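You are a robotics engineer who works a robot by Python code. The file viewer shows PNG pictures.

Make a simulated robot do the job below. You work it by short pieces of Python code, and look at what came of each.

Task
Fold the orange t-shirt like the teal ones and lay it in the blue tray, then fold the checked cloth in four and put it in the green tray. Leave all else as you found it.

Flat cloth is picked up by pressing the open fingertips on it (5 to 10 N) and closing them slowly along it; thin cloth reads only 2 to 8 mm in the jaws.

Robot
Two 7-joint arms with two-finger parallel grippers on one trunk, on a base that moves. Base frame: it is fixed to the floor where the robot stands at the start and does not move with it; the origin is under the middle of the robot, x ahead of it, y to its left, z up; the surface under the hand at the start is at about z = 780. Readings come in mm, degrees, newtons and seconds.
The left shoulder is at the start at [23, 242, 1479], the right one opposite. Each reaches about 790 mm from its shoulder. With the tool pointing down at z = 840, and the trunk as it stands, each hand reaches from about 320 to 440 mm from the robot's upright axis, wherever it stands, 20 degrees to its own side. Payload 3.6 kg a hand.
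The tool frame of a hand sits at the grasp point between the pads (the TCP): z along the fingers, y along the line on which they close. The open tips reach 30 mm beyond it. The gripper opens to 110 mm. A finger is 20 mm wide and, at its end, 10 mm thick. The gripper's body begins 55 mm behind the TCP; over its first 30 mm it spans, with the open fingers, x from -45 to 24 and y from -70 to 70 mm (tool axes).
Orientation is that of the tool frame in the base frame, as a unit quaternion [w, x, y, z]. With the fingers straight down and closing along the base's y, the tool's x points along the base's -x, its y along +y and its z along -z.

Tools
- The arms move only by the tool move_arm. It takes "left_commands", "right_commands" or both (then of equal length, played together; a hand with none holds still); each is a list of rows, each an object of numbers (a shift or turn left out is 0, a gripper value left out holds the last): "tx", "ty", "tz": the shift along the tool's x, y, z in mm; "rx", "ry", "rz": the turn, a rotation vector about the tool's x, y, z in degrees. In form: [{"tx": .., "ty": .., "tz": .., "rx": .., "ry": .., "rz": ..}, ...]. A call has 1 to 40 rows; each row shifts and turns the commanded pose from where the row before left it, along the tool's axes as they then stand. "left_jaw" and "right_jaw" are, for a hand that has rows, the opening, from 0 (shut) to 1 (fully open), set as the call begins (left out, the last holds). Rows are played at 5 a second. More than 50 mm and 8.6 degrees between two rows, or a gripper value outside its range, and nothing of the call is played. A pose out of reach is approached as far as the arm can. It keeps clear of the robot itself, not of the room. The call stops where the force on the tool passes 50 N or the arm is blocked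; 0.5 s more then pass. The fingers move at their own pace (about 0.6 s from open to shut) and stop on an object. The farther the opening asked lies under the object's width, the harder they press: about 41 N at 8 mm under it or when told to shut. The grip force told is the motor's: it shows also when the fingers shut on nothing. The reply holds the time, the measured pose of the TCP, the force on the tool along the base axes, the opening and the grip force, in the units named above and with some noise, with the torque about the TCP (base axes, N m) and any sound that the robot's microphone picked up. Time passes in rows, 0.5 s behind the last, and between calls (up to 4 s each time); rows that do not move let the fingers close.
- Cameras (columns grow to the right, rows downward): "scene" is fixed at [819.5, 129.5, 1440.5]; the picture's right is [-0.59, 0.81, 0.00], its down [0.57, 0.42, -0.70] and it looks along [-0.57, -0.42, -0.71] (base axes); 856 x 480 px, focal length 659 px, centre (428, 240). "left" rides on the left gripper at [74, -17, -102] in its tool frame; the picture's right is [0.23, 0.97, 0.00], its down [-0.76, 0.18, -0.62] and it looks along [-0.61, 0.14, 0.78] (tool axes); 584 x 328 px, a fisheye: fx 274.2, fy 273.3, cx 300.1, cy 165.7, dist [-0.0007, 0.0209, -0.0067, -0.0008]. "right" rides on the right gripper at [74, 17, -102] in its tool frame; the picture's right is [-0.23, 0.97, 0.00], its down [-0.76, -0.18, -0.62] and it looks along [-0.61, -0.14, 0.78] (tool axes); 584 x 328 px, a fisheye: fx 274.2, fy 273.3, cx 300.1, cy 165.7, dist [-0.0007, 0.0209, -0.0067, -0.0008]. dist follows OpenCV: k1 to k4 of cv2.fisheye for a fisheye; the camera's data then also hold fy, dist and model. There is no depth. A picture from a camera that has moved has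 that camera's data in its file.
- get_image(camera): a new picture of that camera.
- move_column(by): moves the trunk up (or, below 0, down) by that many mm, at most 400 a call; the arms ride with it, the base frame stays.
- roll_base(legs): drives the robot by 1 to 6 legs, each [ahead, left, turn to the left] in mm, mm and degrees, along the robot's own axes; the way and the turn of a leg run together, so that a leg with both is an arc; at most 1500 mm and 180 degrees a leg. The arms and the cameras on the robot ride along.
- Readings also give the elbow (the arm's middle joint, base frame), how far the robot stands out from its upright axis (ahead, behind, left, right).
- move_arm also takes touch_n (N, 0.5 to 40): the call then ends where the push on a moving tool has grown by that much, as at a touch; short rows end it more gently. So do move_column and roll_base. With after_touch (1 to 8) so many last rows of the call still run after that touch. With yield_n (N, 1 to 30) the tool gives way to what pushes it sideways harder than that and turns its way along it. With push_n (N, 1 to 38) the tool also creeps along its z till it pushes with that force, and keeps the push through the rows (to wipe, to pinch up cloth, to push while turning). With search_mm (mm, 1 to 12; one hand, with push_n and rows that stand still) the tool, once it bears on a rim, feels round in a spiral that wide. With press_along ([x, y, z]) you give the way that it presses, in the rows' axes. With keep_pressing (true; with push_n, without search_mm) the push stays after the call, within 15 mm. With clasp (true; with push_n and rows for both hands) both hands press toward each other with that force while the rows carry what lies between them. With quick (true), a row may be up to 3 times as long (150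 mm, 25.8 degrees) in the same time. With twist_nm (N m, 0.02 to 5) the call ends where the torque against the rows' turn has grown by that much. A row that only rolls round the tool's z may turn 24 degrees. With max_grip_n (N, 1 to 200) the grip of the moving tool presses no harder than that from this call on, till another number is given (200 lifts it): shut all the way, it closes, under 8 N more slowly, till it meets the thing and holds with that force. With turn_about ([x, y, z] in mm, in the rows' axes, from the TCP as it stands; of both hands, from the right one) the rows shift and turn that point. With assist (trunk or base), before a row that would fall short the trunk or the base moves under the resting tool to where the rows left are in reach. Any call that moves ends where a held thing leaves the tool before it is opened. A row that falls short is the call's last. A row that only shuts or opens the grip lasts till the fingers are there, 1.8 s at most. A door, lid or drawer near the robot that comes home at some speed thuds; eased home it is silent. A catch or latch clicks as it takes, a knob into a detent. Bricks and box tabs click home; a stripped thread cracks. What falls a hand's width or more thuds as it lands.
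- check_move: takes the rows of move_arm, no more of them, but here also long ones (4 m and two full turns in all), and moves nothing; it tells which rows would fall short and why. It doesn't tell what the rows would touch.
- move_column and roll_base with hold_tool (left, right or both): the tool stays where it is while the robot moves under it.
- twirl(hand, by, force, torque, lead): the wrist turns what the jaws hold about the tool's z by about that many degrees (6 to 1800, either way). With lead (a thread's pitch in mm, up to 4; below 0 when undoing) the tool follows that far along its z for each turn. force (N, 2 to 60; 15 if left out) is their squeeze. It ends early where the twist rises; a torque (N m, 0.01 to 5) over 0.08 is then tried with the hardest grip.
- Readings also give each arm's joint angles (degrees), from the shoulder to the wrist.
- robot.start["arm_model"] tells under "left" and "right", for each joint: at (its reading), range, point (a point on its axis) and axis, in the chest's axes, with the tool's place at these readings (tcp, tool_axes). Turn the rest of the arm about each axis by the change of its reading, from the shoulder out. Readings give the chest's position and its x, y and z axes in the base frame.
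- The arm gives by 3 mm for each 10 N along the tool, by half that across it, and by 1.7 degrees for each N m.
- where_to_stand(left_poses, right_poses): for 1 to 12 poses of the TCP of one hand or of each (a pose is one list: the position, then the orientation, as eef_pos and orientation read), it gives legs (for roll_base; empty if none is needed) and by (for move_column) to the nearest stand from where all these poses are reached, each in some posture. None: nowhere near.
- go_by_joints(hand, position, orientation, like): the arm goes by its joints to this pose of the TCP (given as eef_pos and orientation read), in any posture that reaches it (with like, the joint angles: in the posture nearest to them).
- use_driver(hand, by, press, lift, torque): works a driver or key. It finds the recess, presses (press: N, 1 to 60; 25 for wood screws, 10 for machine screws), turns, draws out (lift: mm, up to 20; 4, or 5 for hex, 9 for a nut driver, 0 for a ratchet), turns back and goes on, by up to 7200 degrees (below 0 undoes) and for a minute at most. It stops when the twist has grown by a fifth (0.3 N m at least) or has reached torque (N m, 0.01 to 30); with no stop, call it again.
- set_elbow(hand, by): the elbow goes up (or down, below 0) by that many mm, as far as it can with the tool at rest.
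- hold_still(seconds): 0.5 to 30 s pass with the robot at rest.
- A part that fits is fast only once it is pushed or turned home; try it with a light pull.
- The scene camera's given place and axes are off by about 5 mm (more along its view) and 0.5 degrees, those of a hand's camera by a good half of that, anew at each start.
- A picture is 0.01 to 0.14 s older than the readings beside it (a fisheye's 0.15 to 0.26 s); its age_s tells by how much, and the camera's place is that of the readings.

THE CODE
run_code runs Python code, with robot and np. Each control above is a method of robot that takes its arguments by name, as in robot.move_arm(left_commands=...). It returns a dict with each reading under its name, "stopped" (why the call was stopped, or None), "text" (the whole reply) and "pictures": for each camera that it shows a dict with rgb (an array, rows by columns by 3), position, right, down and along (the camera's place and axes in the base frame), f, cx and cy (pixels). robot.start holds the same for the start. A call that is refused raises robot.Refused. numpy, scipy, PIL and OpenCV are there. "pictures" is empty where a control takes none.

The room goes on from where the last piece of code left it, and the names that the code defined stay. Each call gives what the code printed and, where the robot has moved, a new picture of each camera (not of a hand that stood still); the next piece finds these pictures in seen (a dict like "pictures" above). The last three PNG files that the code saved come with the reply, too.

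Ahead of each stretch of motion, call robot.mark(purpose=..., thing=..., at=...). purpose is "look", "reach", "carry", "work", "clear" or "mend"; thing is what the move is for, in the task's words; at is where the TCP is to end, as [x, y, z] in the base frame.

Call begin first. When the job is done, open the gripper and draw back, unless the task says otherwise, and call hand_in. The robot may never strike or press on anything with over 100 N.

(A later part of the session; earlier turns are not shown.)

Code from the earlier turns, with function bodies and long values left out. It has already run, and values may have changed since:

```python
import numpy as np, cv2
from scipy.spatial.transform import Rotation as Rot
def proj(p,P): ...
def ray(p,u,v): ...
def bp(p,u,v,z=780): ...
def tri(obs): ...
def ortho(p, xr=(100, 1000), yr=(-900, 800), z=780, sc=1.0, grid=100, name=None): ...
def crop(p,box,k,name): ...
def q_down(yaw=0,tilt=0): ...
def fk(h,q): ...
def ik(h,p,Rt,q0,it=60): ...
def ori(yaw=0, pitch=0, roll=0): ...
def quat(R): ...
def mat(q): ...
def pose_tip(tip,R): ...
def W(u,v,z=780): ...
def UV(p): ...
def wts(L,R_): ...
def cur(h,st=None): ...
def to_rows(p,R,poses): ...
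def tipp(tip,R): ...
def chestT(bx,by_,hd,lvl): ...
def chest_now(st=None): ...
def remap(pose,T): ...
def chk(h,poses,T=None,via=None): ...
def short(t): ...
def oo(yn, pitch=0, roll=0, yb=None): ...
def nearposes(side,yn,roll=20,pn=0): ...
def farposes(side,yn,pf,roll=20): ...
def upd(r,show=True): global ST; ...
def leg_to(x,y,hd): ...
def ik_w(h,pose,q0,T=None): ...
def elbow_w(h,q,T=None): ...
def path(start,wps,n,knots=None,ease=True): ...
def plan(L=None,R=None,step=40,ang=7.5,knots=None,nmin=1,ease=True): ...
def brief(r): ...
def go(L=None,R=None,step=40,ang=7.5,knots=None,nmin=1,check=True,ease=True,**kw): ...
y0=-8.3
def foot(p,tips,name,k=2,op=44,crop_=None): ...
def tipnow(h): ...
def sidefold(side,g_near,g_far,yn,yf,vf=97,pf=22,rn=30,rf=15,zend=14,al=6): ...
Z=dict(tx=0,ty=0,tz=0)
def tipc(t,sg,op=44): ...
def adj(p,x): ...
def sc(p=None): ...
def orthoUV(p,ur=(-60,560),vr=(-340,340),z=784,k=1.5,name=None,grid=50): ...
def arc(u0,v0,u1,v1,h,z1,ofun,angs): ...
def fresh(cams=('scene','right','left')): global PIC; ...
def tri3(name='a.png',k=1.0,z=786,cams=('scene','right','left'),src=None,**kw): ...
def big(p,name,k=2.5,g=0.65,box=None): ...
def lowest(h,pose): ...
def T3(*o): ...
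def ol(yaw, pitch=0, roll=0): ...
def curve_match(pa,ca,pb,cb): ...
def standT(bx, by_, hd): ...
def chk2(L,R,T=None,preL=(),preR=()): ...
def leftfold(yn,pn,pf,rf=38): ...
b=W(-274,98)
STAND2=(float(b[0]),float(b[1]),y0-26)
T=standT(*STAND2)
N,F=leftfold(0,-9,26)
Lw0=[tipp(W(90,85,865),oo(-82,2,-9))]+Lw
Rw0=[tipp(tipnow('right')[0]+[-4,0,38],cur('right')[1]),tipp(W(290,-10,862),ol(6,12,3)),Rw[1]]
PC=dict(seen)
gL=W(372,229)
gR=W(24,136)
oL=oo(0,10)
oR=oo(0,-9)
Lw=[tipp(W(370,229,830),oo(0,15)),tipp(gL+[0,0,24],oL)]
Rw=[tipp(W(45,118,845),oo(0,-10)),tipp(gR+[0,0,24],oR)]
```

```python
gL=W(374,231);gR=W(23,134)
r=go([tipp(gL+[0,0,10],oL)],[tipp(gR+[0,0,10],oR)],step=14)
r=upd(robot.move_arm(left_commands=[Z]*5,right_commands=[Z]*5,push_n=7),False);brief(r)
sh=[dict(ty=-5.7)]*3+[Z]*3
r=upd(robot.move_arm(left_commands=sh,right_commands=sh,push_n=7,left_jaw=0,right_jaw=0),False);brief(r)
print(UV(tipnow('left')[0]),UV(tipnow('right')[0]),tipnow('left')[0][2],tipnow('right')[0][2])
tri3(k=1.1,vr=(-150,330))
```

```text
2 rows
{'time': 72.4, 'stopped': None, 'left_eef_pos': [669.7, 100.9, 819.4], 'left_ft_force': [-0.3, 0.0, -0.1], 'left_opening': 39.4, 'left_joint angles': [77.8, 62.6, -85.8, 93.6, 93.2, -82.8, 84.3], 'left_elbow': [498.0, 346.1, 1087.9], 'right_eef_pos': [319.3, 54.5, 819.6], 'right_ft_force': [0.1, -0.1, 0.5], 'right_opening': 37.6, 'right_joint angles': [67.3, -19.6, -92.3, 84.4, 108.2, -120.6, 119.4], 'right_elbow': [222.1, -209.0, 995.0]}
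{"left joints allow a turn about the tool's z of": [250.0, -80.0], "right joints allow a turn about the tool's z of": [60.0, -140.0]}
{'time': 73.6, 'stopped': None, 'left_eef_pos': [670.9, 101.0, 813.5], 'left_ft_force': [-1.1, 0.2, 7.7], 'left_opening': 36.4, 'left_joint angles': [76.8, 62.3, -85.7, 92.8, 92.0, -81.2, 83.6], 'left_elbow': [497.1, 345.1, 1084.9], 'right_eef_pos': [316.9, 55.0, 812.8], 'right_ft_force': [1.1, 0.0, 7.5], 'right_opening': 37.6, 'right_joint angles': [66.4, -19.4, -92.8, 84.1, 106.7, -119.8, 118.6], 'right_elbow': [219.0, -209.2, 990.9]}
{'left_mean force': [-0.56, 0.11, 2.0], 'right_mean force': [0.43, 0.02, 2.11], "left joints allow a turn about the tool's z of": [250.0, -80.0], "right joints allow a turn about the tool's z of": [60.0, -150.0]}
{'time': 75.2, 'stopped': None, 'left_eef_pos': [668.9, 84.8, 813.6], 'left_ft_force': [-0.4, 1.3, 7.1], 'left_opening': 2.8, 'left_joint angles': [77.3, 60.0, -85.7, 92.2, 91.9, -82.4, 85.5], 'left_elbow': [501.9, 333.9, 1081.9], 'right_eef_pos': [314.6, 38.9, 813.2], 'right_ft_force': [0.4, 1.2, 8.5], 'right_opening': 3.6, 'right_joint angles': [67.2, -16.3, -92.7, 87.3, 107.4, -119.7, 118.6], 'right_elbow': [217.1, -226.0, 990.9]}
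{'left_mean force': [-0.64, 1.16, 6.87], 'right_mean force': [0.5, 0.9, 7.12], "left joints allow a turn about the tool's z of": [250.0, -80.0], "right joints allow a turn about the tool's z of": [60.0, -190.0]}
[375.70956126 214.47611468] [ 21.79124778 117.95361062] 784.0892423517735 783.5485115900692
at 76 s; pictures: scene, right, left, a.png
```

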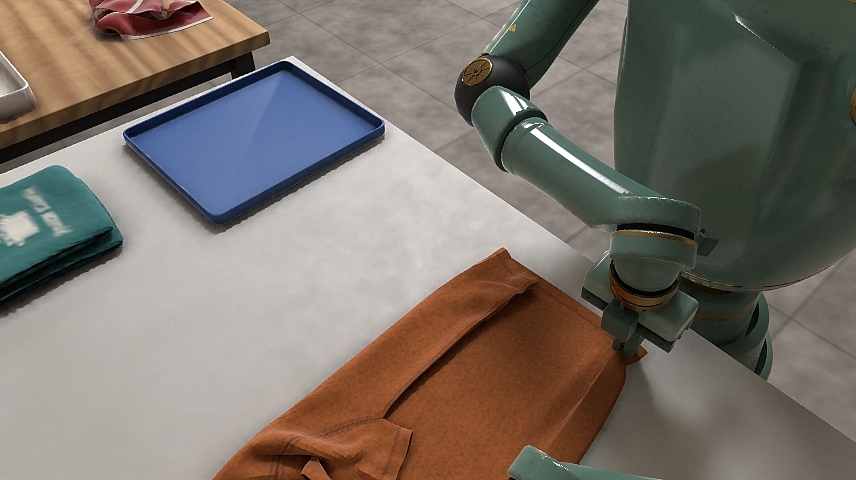

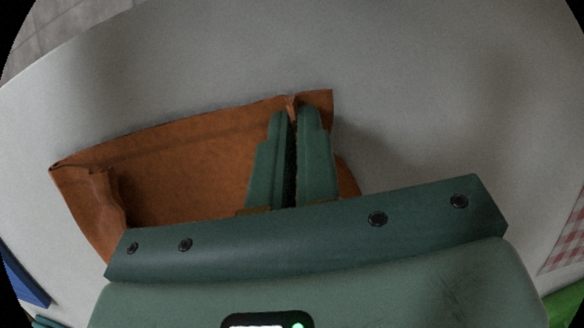

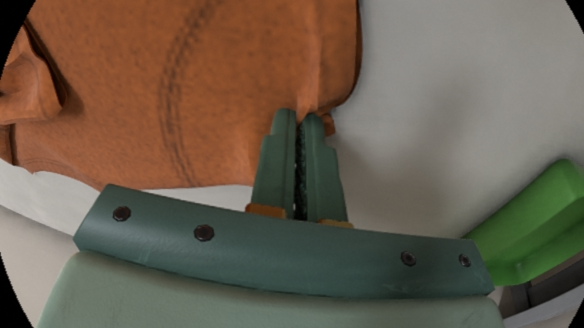

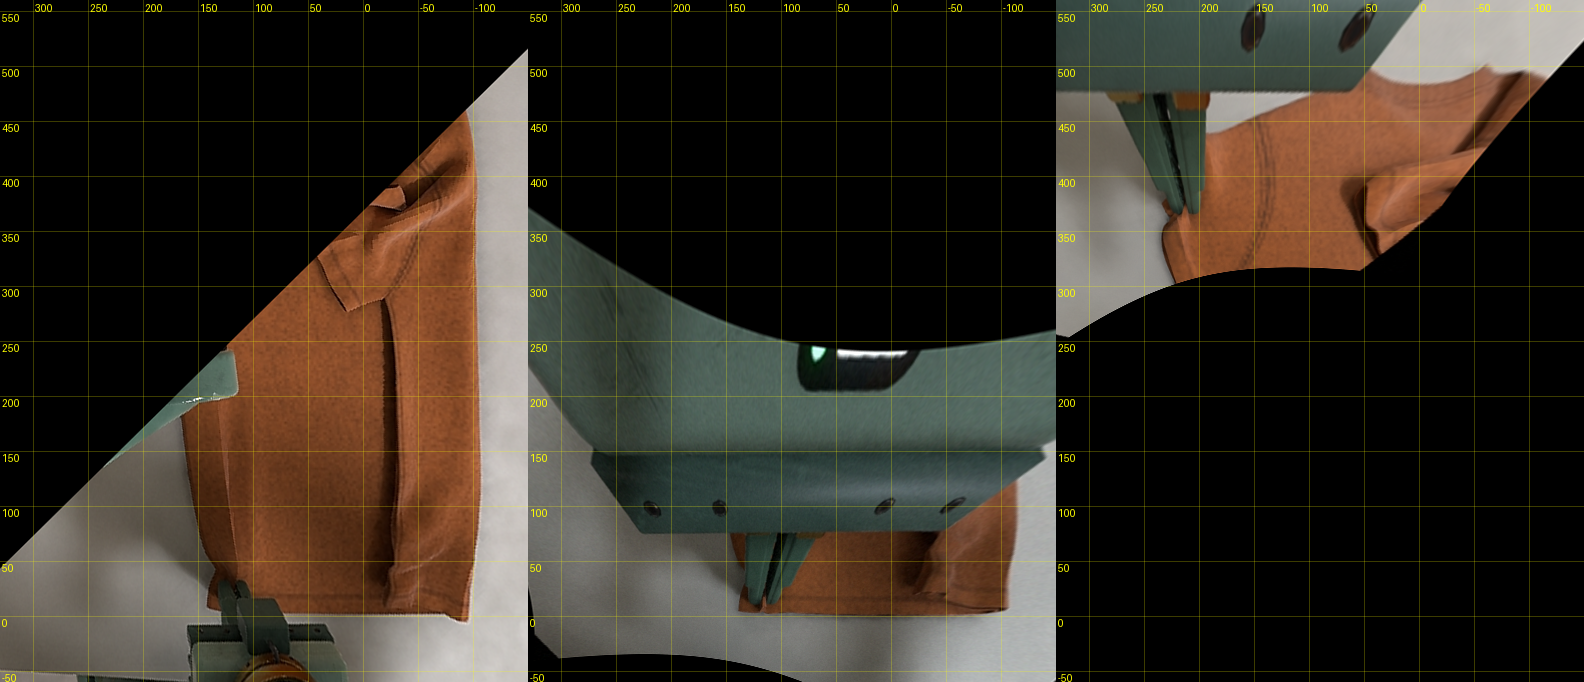

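```python
angs=np.array([20,45,70,90,115,140,162])
N=[];F=[]
for a in angs:
    f=a/180;c,sn=np.cos(np.radians(a)),np.sin(np.radians(a))
    rf_=np.interp(a,[0,45,90,135,180],[124,116,111,106,104]);rn_=np.interp(a,[0,90,180],[28,24,18])
    F.append(tipp(W(375,90+rf_*c,785+rf_*sn+8*f*f),oo(0,np.interp(a,[0,130],[10,25]),np.interp(a,[0,90,162],[0,24,38]))))
    N.append(tipp(W(22,90+rn_*c,784+rn_*sn+12*f*f),oo(0,-9,np.interp(a,[0,90,162],[0,24,40]))))
print([round(lowest('left',p)) for p in F],[round(lowest('right',p)) for p in N])
robot.mark(purpose='work',thing='orange t-shirt, fold left side in',at=list(map(float,F[-1][0])))
r=go(F,N,knots=np.r_[0,angs]/162,step=26,ang=5)
tri3(k=1.25,vr=(-220,220))
```

```text
[897, 927, 940, 935, 913, 875, 833] [863, 864, 860, 853, 842, 827, 814]
16 rows
{'time': 79.3, 'stopped': None, 'left_eef_pos': [626.0, -153.6, 842.0], 'left_ft_force': [-1.2, -0.6, 0.2], 'left_opening': 2.8, 'left_joint angles': [85.9, -1.8, -101.9, 41.1, 94.1, -121.0, 106.3], 'left_elbow': [446.9, 16.1, 1068.9], 'right_eef_pos': [305.5, -27.3, 819.2], 'right_ft_force': [0.0, 0.2, 0.6], 'right_opening': 3.6, 'right_joint angles': [46.1, 11.0, -67.5, 104.6, 101.1, -98.2, 78.3], 'right_elbow': [90.8, -319.9, 906.0]}
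{"left joints allow a turn about the tool's z of": [270.0, -60.0], "right joints allow a turn about the tool's z of": [100.0, -250.0]}
at 79 s; pictures: scene, right, left, a.png
```

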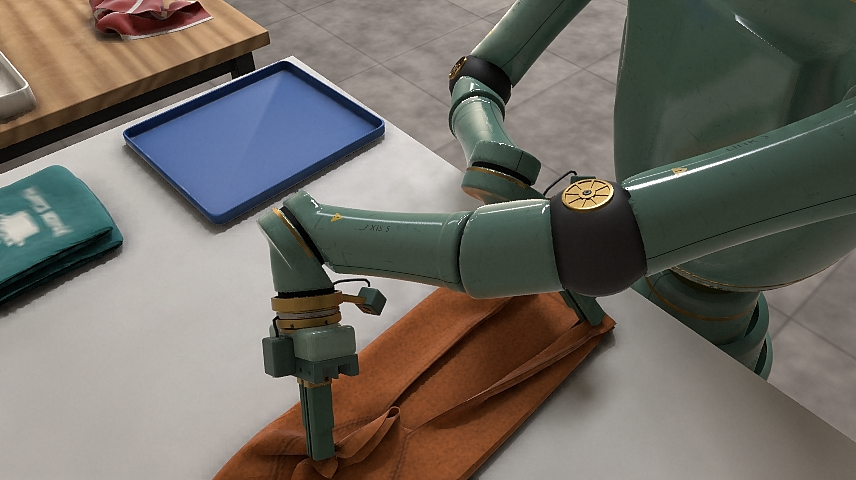

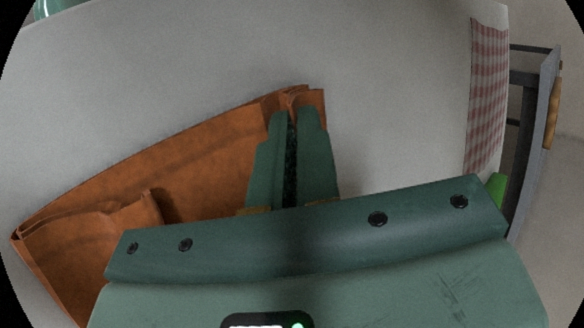

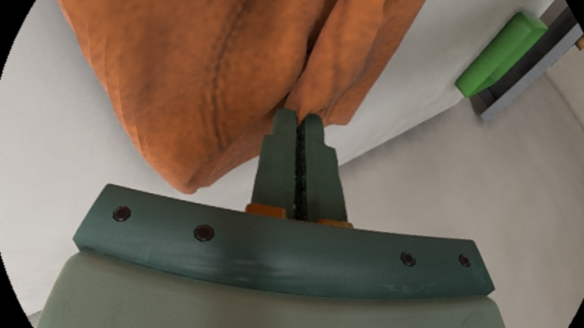

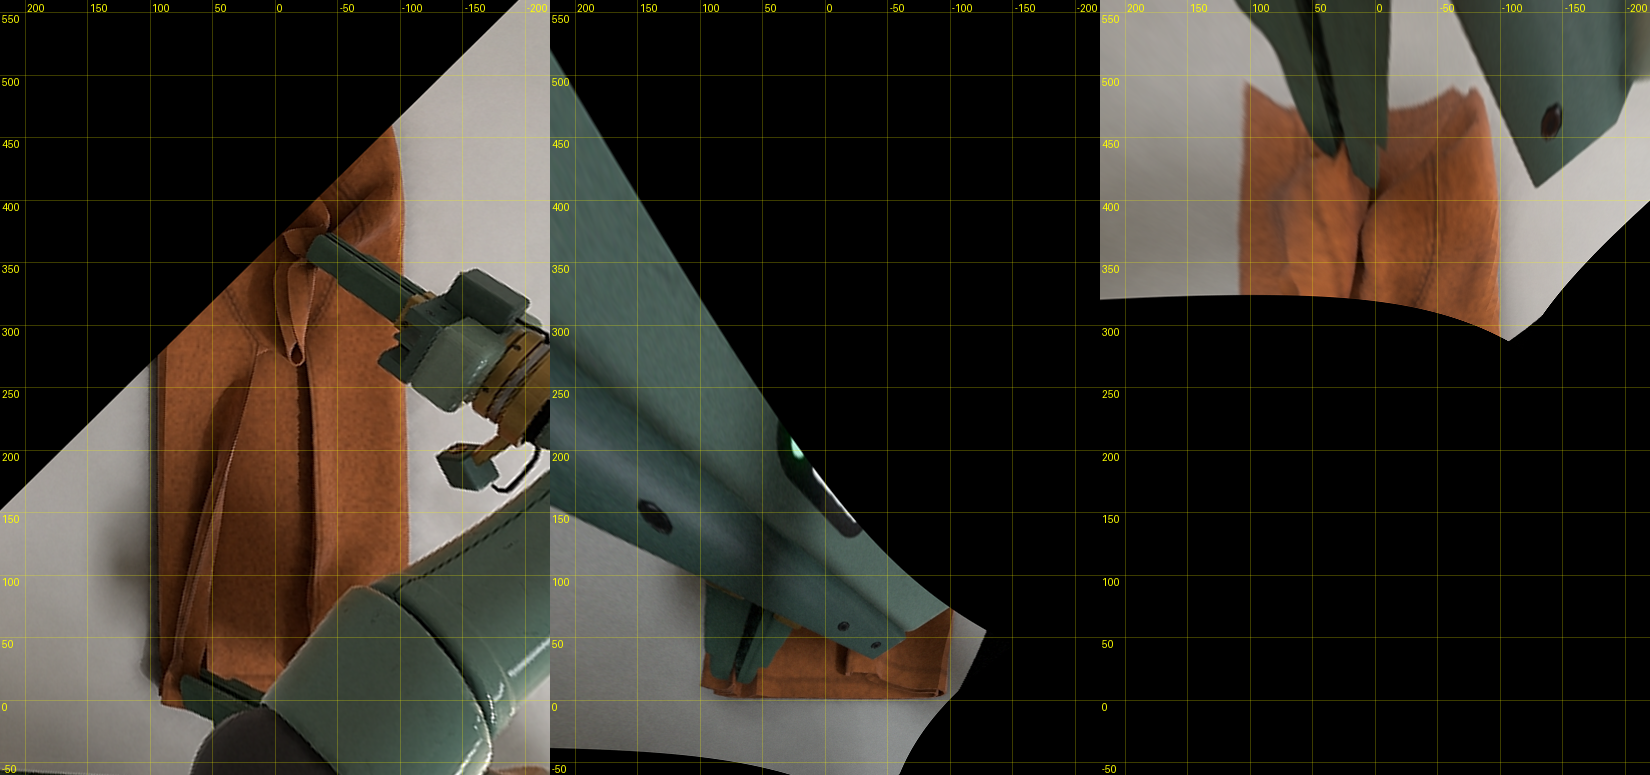

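```python
F=[tipp(W(375,-22,809),oo(0,25,39))];N=[tipp(W(22,66,798),oo(0,-9,42))]
print(lowest('left',F[0]),lowest('right',N[0]))
r=go(F,N,step=8,ang=4)
F=[tipp(W(375,-26,812),oo(0,25,38)),tipp(W(372,-55,814),oo(0,27,30)),tipp(W(360,-62,865),oo(0,27,14))]
N=[tipp(W(22,62,802),oo(0,-9,41)),tipp(W(22,25,802),oo(0,-9,34)),tipp(W(30,15,850),oo(0,-9,15))]
robot.mark(purpose='clear',thing='orange t-shirt',at=list(map(float,F[-1][0])))
print(chk2(F,N))
r=go(F,N,step=20,ang=6,knots=[0,.2,.58,1],nmin=11,left_jaw=0.22,right_jaw=0.22)
tri3(k=1.25,vr=(-220,220))
```

```text
816.933448923383 808.3190674672348
3 rows
{'time': 80.6, 'stopped': None, 'left_eef_pos': [624.8, -164.8, 830.3], 'left_ft_force': [-1.4, -0.3, 0.3], 'left_opening': 2.8, 'left_joint angles': [83.5, -9.5, -102.7, 26.4, 90.1, -115.4, 98.5], 'left_elbow': [414.9, -12.0, 1058.0], 'right_eef_pos': [304.5, -31.8, 820.4], 'right_ft_force': [0.3, 0.2, 0.4], 'right_opening': 3.6, 'right_joint angles': [45.0, 12.2, -66.0, 104.9, 102.3, -97.0, 75.4], 'right_elbow': [82.8, -323.0, 902.8]}
{"left joints allow a turn about the tool's z of": [270.0, -70.0], "right joints allow a turn about the tool's z of": [100.0, -250.0]}
OK
11 rows
{'time': 83.4, 'stopped': None, 'left_eef_pos': [604.2, -191.8, 890.9], 'left_ft_force': [-0.5, 0.2, -0.4], 'left_opening': 23.6, 'left_joint angles': [93.0, 9.9, -96.8, 66.7, 93.8, -110.2, 118.1], 'left_elbow': [491.0, 62.9, 1108.2], 'right_eef_pos': [307.0, -72.2, 878.5], 'right_ft_force': [0.1, -0.3, 0.2], 'right_opening': 24.4, 'right_joint angles': [70.6, 9.2, -79.1, 109.8, 115.0, -114.2, 107.5], 'right_elbow': [165.9, -357.1, 1002.0]}
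{"left joints allow a turn about the tool's z of": [290.0, -50.0], "right joints allow a turn about the tool's z of": [70.0, -300.0]}
at 83 s; pictures: scene, right, left, a.png
```

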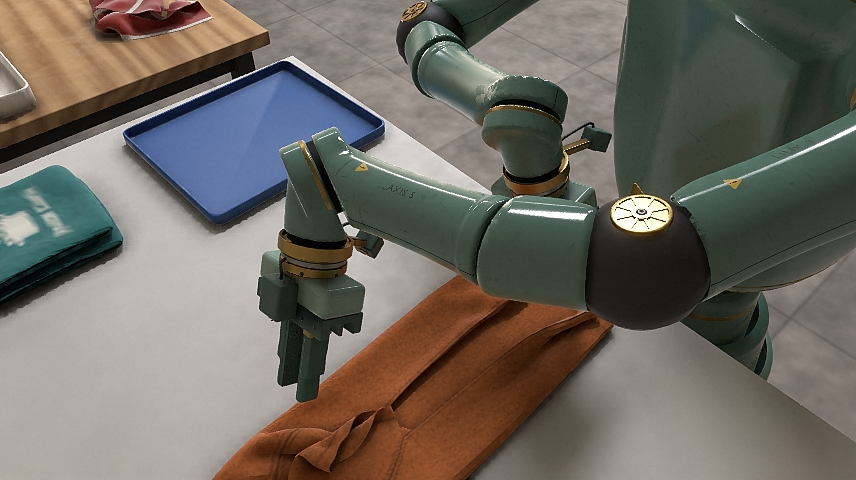

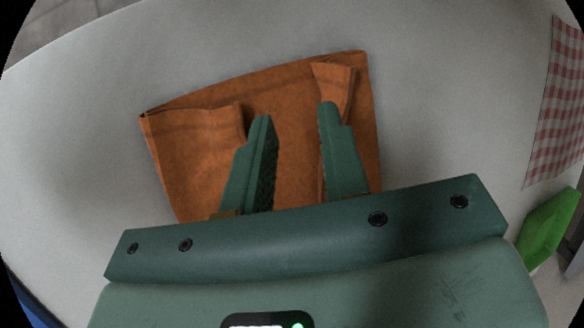

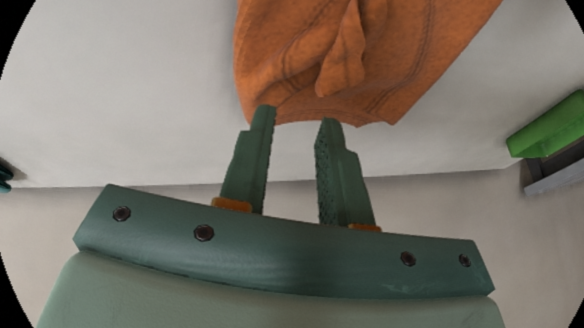

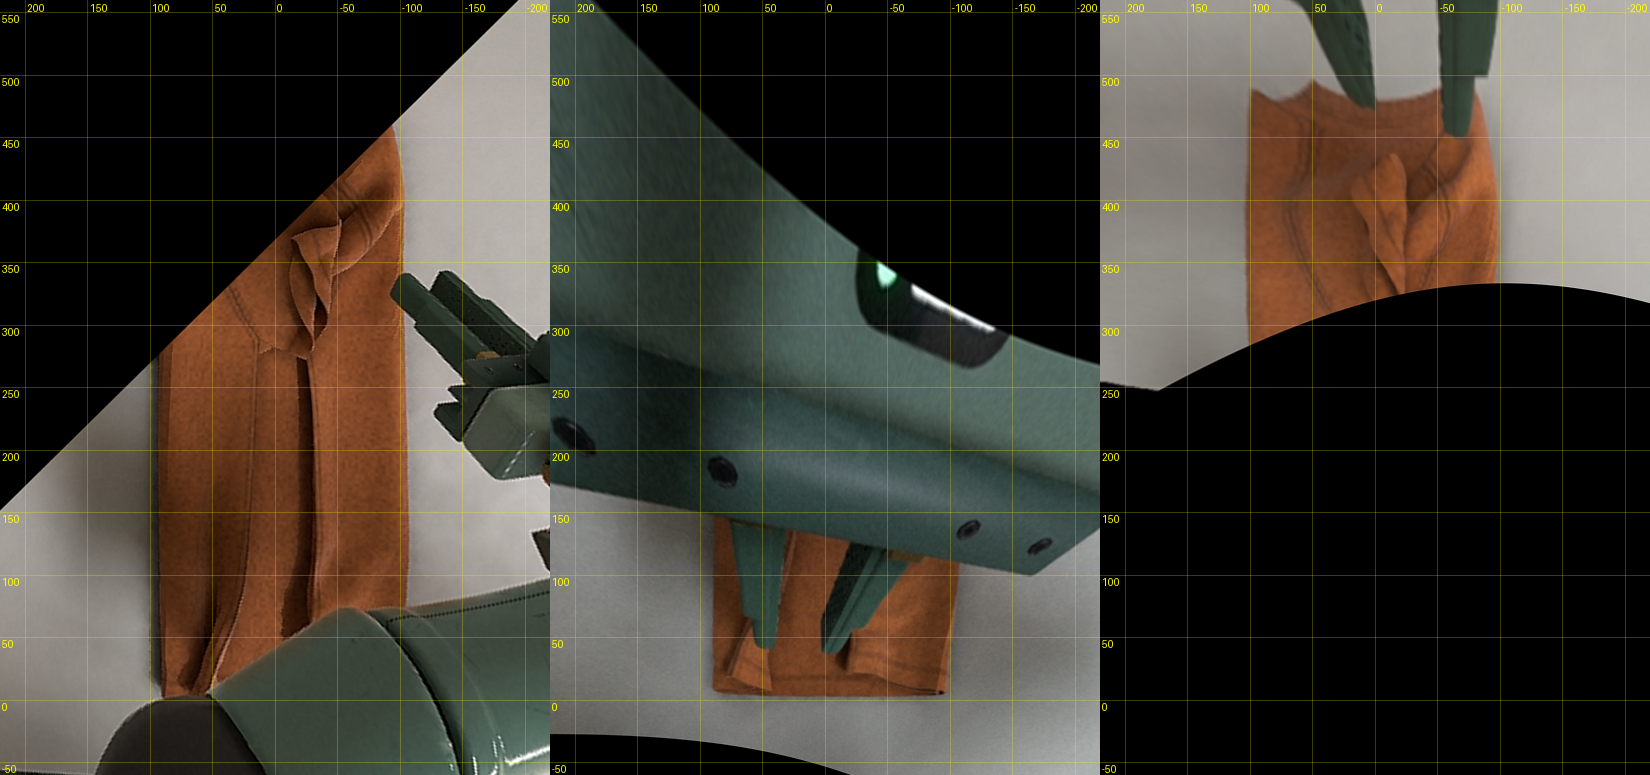

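```python
PD=dict(PIC)
big(PIC['scene'],'a.png',3.5,0.7,(210,270,630,480))
big(PIC['right'],'b.png',5,0.6,(130,35,400,200))
big(PIC['left'],'c.png',5,0.8,(220,0,500,140))
```

```text
at 83 s; pictures: a.png, b.png, c.png
```

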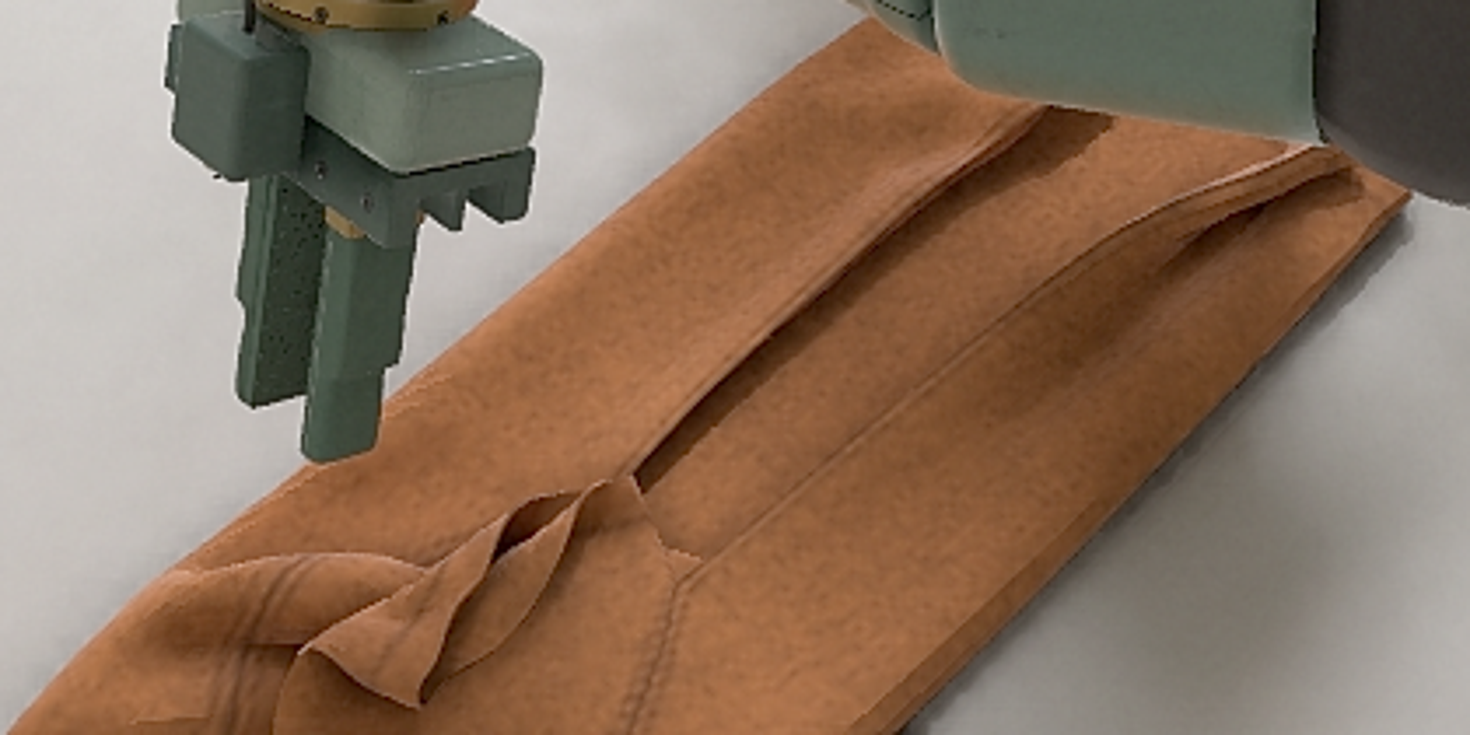

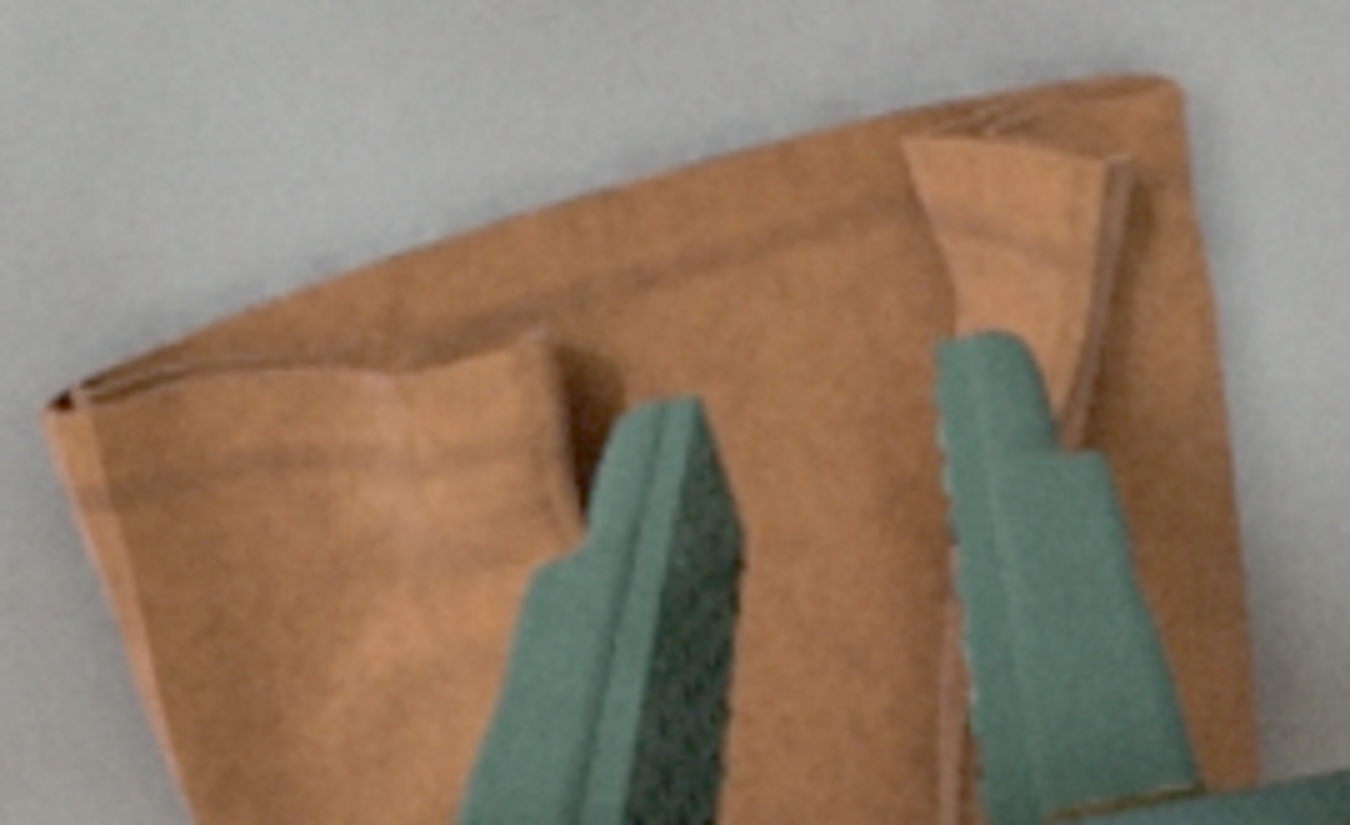

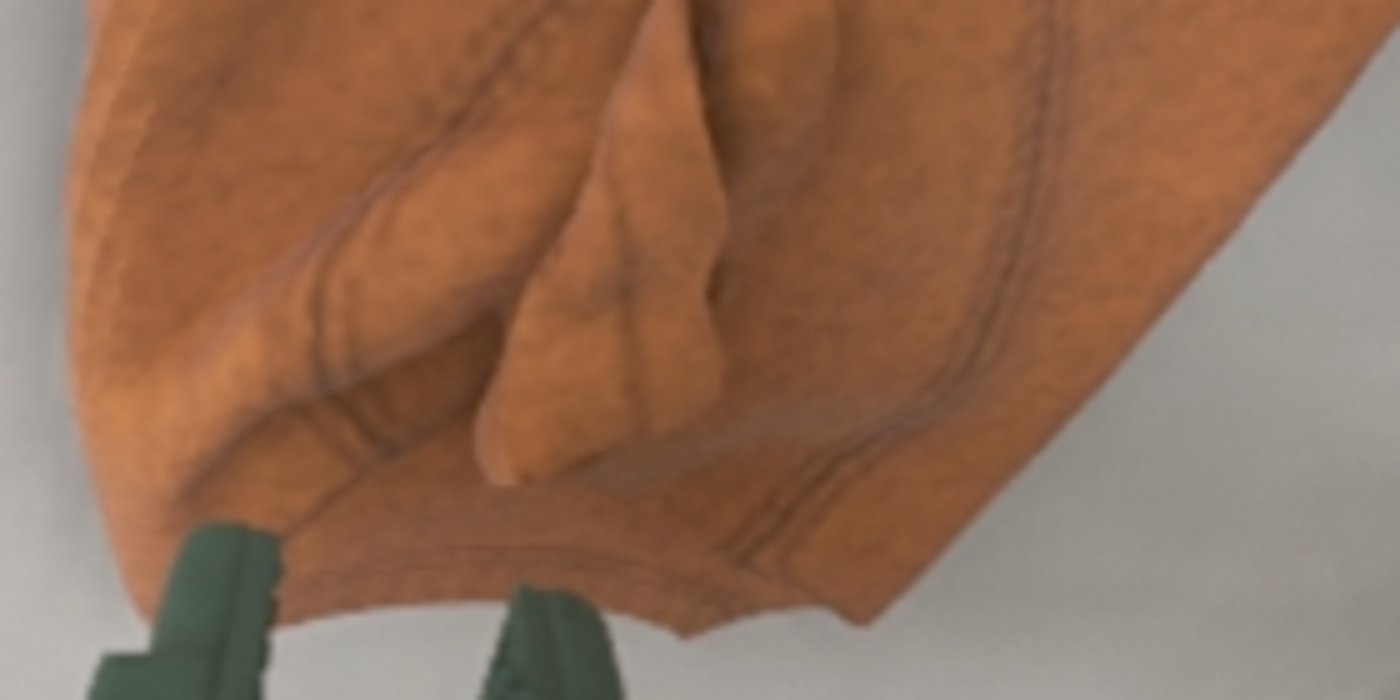

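```python
Sc=sc(PD['scene']);Lc_=PD['left'];Rc_=PD['right']
print('slv corner',T3((Sc,329.4,472.3),(Lc_,364,78)))
print('slv fold tip',T3((Sc,295.7,455),(Lc_,318,95.6)))
print('ridge seam',T3((Sc,210+300/3.5,270+556/3.5),(Lc_,220+320/5,270/5)))
print('hem corner',T3((Sc,210+1360/3.5,270+165/3.5),(Rc_,130+1130/5,35+160/5)),[UV(bp(Rc_,356,67,z)).round(0) for z in (790,800,810)])
L2=PC['left']
print('neck L',T3((Lc_,220+688/5,637/5),(L2,137,124.5)))
print('R shoulder corner',T3((Lc_,249,125),(L2,52,107)))
print('L shoulder corner',[UV(bp(Lc_,220+866/5,626/5,z)).round(0) for z in (783,790,797)])
ortho(PC['left'],xr=(550,1050),yr=(150,650),z=780,sc=1.5,grid=50,name='a.png')
```

```text
slv corner (array([376.,  -1.]), 813, array([0.1, 0.1]))
slv fold tip (array([390., -35.]), 821, array([0.3, 0.3]))
ridge seam (array([367., -65.]), 804, array([2.3, 2.3]))
hem corner (array([16., 74.]), 801, array([0.9, 0.9])) [array([19., 78.]), array([17., 73.]), array([15., 69.])]
neck L (array([497.,  51.]), 786, array([1., 1.]))
R shoulder corner (array([486., -81.]), 789, array([1.1, 1.1]))
L shoulder corner [array([494., 103.]), array([482.,  94.]), array([471.,  86.])]
at 83 s; pictures: a.png
```

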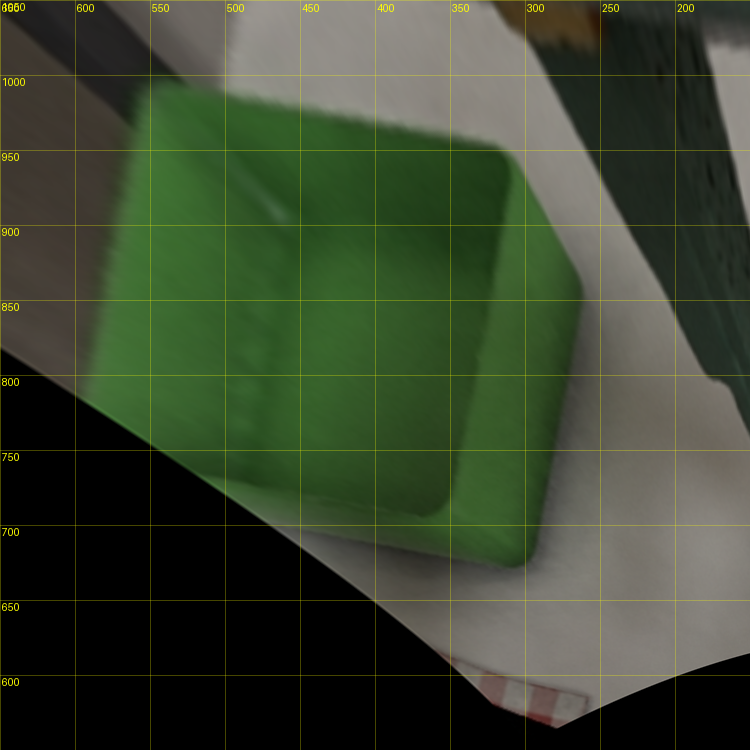

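```python
oF=oo(0,24,6);oN=oo(0,-9,4)
F1=[tipp(W(368,10,858),oo(0,25,10)),tipp(W(374,35,835),oF),tipp(W(374,35,809),oF)]
N1=[tipp(W(24,80,842),oo(0,-9,8)),tipp(W(22,105,822),oN),tipp(W(22,105,796),oN)]
F2=[tipp(W(374,v,z),oF) for v,z in[(19,809),(8,814),(-6,823),(-26,827),(-46,821),(-64,818),(-72,850)]]
N2=[tipp(W(22,v,z),oN) for v,z in[(93,796),(81,802),(68,806),(52,803),(36,797),(16,796),(5,835)]]
print(chk2(F1+F2,N1+N2))
robot.mark(purpose='work',thing='orange t-shirt, smooth the left sleeve and hem corner',at=list(map(float,F2[-2][0])))
r=go(F1,N1,step=30,knots=[0,.5,.78,1])
r=go(F2,N2,step=16,ease=False,knots=[0,.12,.23,.36,.5,.64,.78,1])
tri3(k=1.25,vr=(-220,220))
```

```text
OK
6 rows
{'time': 85.0, 'stopped': None, 'left_eef_pos': [635.0, -94.6, 835.4], 'left_ft_force': [-0.6, 0.4, -0.2], 'left_opening': 23.6, 'left_joint angles': [86.0, 31.3, -94.8, 84.9, 82.6, -95.7, 113.6], 'left_elbow': [523.0, 176.9, 1079.0], 'right_eef_pos': [312.5, 24.6, 825.7], 'right_ft_force': [-0.4, 0.1, 0.1], 'right_opening': 24.4, 'right_joint angles': [69.1, -11.7, -91.2, 93.0, 108.0, -115.9, 116.9], 'right_elbow': [214.0, -253.0, 995.0]}
{"left joints allow a turn about the tool's z of": [280.0, -60.0], "right joints allow a turn about the tool's z of": [60.0, -230.0]}
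18 rows
{'time': 89.1, 'stopped': None, 'left_eef_pos': [618.1, -201.5, 877.1], 'left_ft_force': [-0.8, 0.2, -0.4], 'left_opening': 23.6, 'left_joint angles': [90.5, 12.1, -92.9, 64.6, 89.4, -99.9, 111.5], 'left_elbow': [494.9, 75.0, 1097.2], 'right_eef_pos': [298.3, -75.0, 864.0], 'right_ft_force': [0.1, 0.1, 0.2], 'right_opening': 24.4, 'right_joint angles': [76.2, 5.4, -87.2, 108.6, 116.8, -118.1, 116.3], 'right_elbow': [188.9, -345.8, 1023.9]}
{"left joints allow a turn about the tool's z of": [280.0, -60.0], "right joints allow a turn about the tool's z of": [120.0, -310.0]}
at 89 s; pictures: scene, right, left, a.png
```

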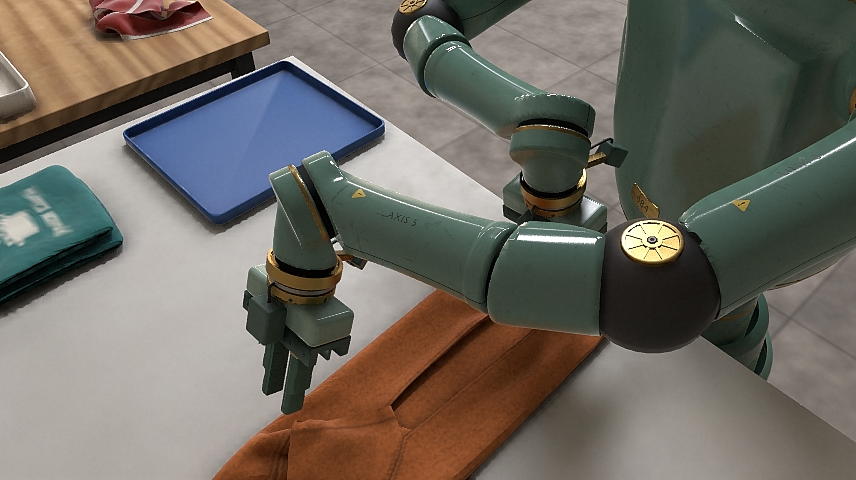

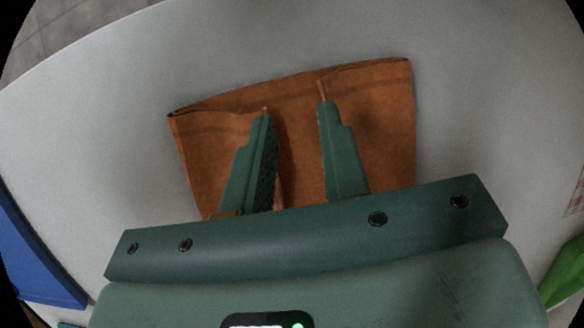

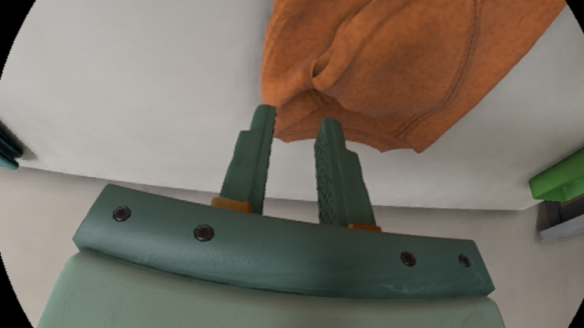

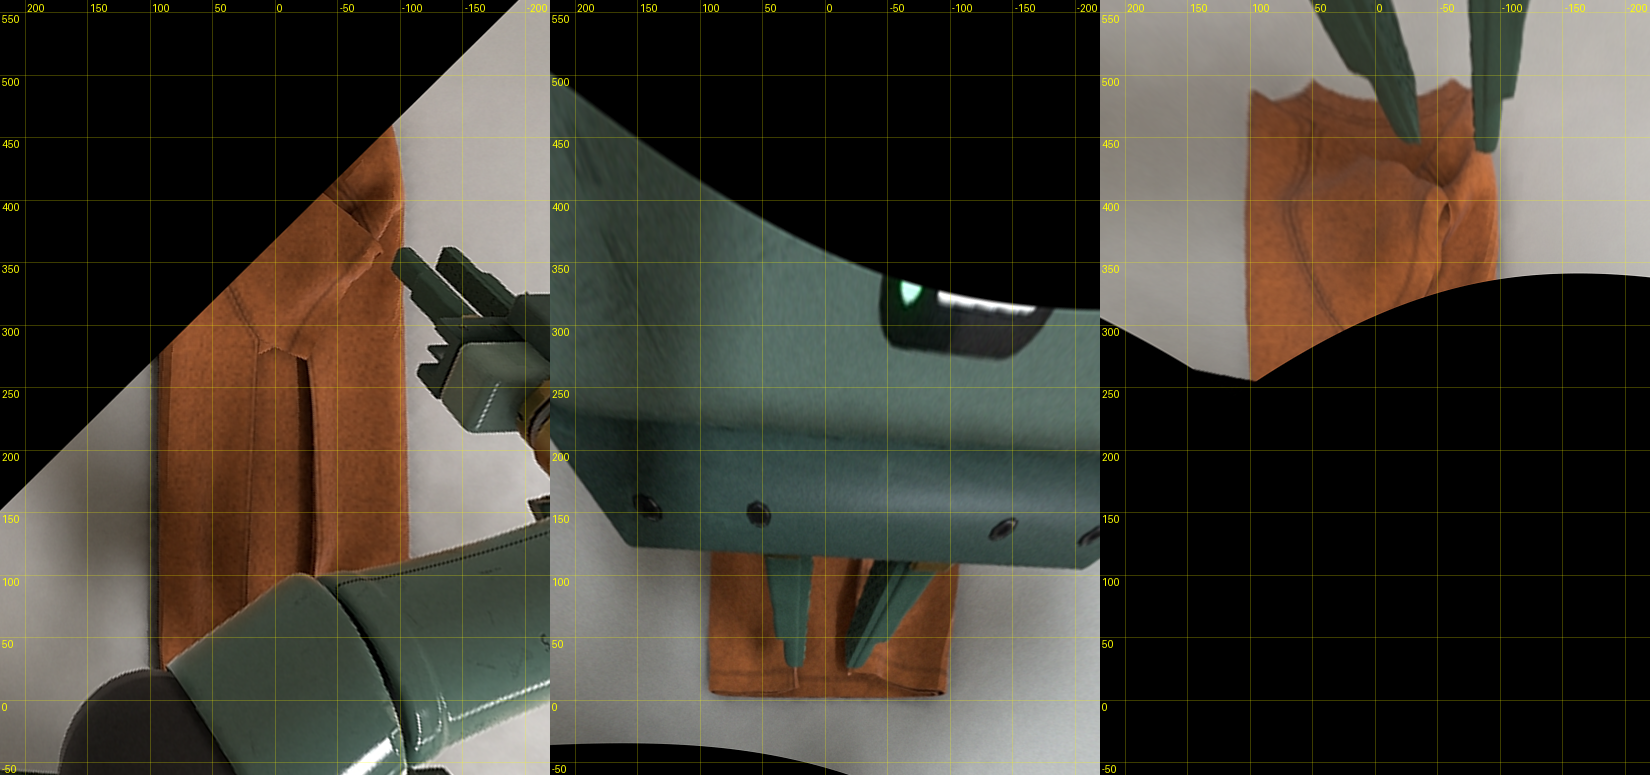

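```python
PE=dict(PIC)
def chestT(bx,by_,hd,lvl):
    dx=5+0.000581*lvl**2;pit=np.degrees(np.arcsin((dx-2)/360))
    Rz=Rot.from_euler('z',hd,degrees=True).as_matrix()
    return np.array([bx,by_,0])+Rz@np.array([dx,0,1478.6+lvl]),Rz@Rot.from_euler('y',pit,degrees=True).as_matrix()
def lean(yaw,amt,az,yb=None):
    # hand turned by yaw, its body leaning by amt toward azimuth az (shirt axes, 0 = away from the robot)
    yb=y0 if yb is None else yb;a=np.radians(az+yb)
    return Rot.from_rotvec(np.radians(amt)*np.array([-np.sin(a),np.cos(a),0])).as_matrix()@ori(yb+yaw)
def mir(sg,yaw,amt,az,yb=None): return lean(sg*yaw,amt,sg*az,yb)
print(np.abs(lean(-50,35,130)-ol(-50,35)).max())
def crossposes(sg,yaw,amt,vmid=-2):
    o0=mir(sg,yaw,amt,180+yaw)
    return [tipp(W(450,vmid+sg*66,830),o0),tipp(W(457,vmid+sg*62,786),o0),tipp(W(442,vmid+sg*52,786),o0),
            tipp(W(415,vmid+sg*54,885),mir(sg,yaw-10,amt+3,170+yaw)),tipp(W(330,vmid+sg*54,965),mir(sg,-75,40,112))]
for gap,lvl in((175,-324),(160,-324),(175,-360),(175,-390)):
    b=W(-82.5-gap,-2);T=chestT(b[0],b[1],y0,lvl)
    for yaw,amt in((-50,30),(-50,36),(-60,30),(-45,30),(-60,20)):
        print(gap,lvl,yaw,amt,chk2(crossposes(1,yaw,amt),crossposes(-1,yaw,amt),T,[remap(tipp(W(388,112,860),oo(0,24)),T)],[remap(tipp(W(120,-60,860),oo(10,0)),T)]))
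```

```text
1.1102230246251565e-16
175 -324 -50 30 OK
175 -324 -50 36 OK
175 -324 -60 30 r r3 the arm is stretched 11.0
175 -324 -45 30 OK
175 -324 -60 20 l r3 the arm is stretched 42.0 | r r2 the arm is stretched 6.0
160 -324 -50 30 OK
160 -324 -50 36 OK
160 -324 -60 30 OK
160 -324 -45 30 OK
160 -324 -60 20 l r3 the arm is stretched 11.0 | r r3 the arm is stretched 18.0
175 -360 -50 30 OK
175 -360 -50 36 OK
175 -360 -60 30 OK
175 -360 -45 30 OK
175 -360 -60 20 OK
175 -390 -50 30 OK
175 -390 -50 36 OK
175 -390 -60 30 OK
175 -390 -45 30 OK
175 -390 -60 20 OK
at 89 s; pictures: scene
```

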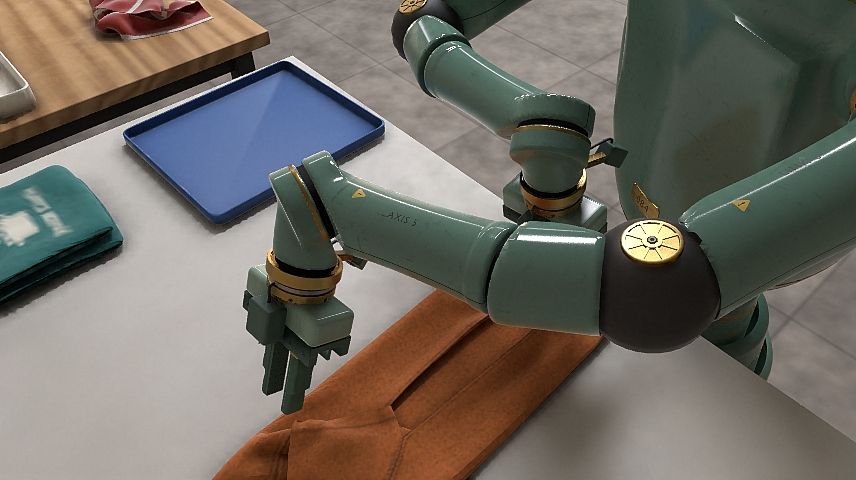

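```python
b=W(-244,-2);STAND3=(float(b[0]),float(b[1]),y0);print(STAND3)
robot.mark(purpose='reach',thing='orange t-shirt, both shoulder corners',at=list(map(float,W(457,60,812))))
r=upd(robot.roll_base(legs=[leg_to(*STAND3)]),False);brief(r);print(r['robot x, y, heading'])
print(UV(tipnow('left')[0]),UV(tipnow('right')[0]))
oL=mir(1,-52,30,128);oR=mir(-1,-52,30,128)
Lw=[tipp(W(420,85,850),mir(1,-26,27,155)),tipp(W(452,66,824),oL)]
Rw=[tipp(W(260,-45,865),mir(-1,-36,14,145)),tipp(W(449,-62,824),oR)]
r=go(Lw,Rw,step=44,ang=8,knots=[0,.5,1],left_jaw=42/110,right_jaw=42/110)
tri3(k=2.6,ur=(330,540),vr=(-140,140),z=788,cams=('left','right'))
```

```text
(29.766995065169514, -40.756138533900476, -8.3)
{'time': 90.9, 'stopped': None, 'left_eef_pos': [678.7, -21.4, 877.6], 'left_ft_force': [-0.9, -0.2, -0.6], 'left_opening': 23.6, 'left_joint angles': [90.5, 12.1, -92.8, 64.6, 89.4, -99.9, 111.5], 'left_elbow': [449.0, 174.1, 1096.0], 'right_eef_pos': [336.2, -46.4, 864.0], 'right_ft_force': [0.3, -0.1, 0.4], 'right_opening': 24.4, 'right_joint angles': [76.2, 5.3, -87.2, 108.4, 116.7, -118.1, 116.1], 'right_elbow': [355.1, -337.8, 1023.9]}
{}
[23.5, -45.3, -8.4]
[405.08979268 118.62612592] [54.94977795 36.52602684]
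16 rows
{'time': 94.5, 'stopped': None, 'left_eef_pos': [721.1, -61.1, 848.8], 'left_ft_force': [-0.2, -0.1, -0.2], 'left_opening': 41.6, 'left_joint angles': [80.3, 13.7, -74.8, 47.2, 98.8, -65.9, -6.2], 'left_elbow': [438.0, 185.1, 1053.0], 'right_eef_pos': [696.8, -210.9, 849.8], 'right_ft_force': [-0.6, 0.1, -1.2], 'right_opening': 42.4, 'right_joint angles': [72.3, 7.7, -51.6, 46.9, 81.6, -77.1, -4.4], 'right_elbow': [349.1, -357.2, 1021.1]}
{"left joints allow a turn about the tool's z of": [160.0, -180.0], "right joints allow a turn about the tool's z of": [180.0, -160.0]}
at 94 s; pictures: scene, right, left, a.png
```

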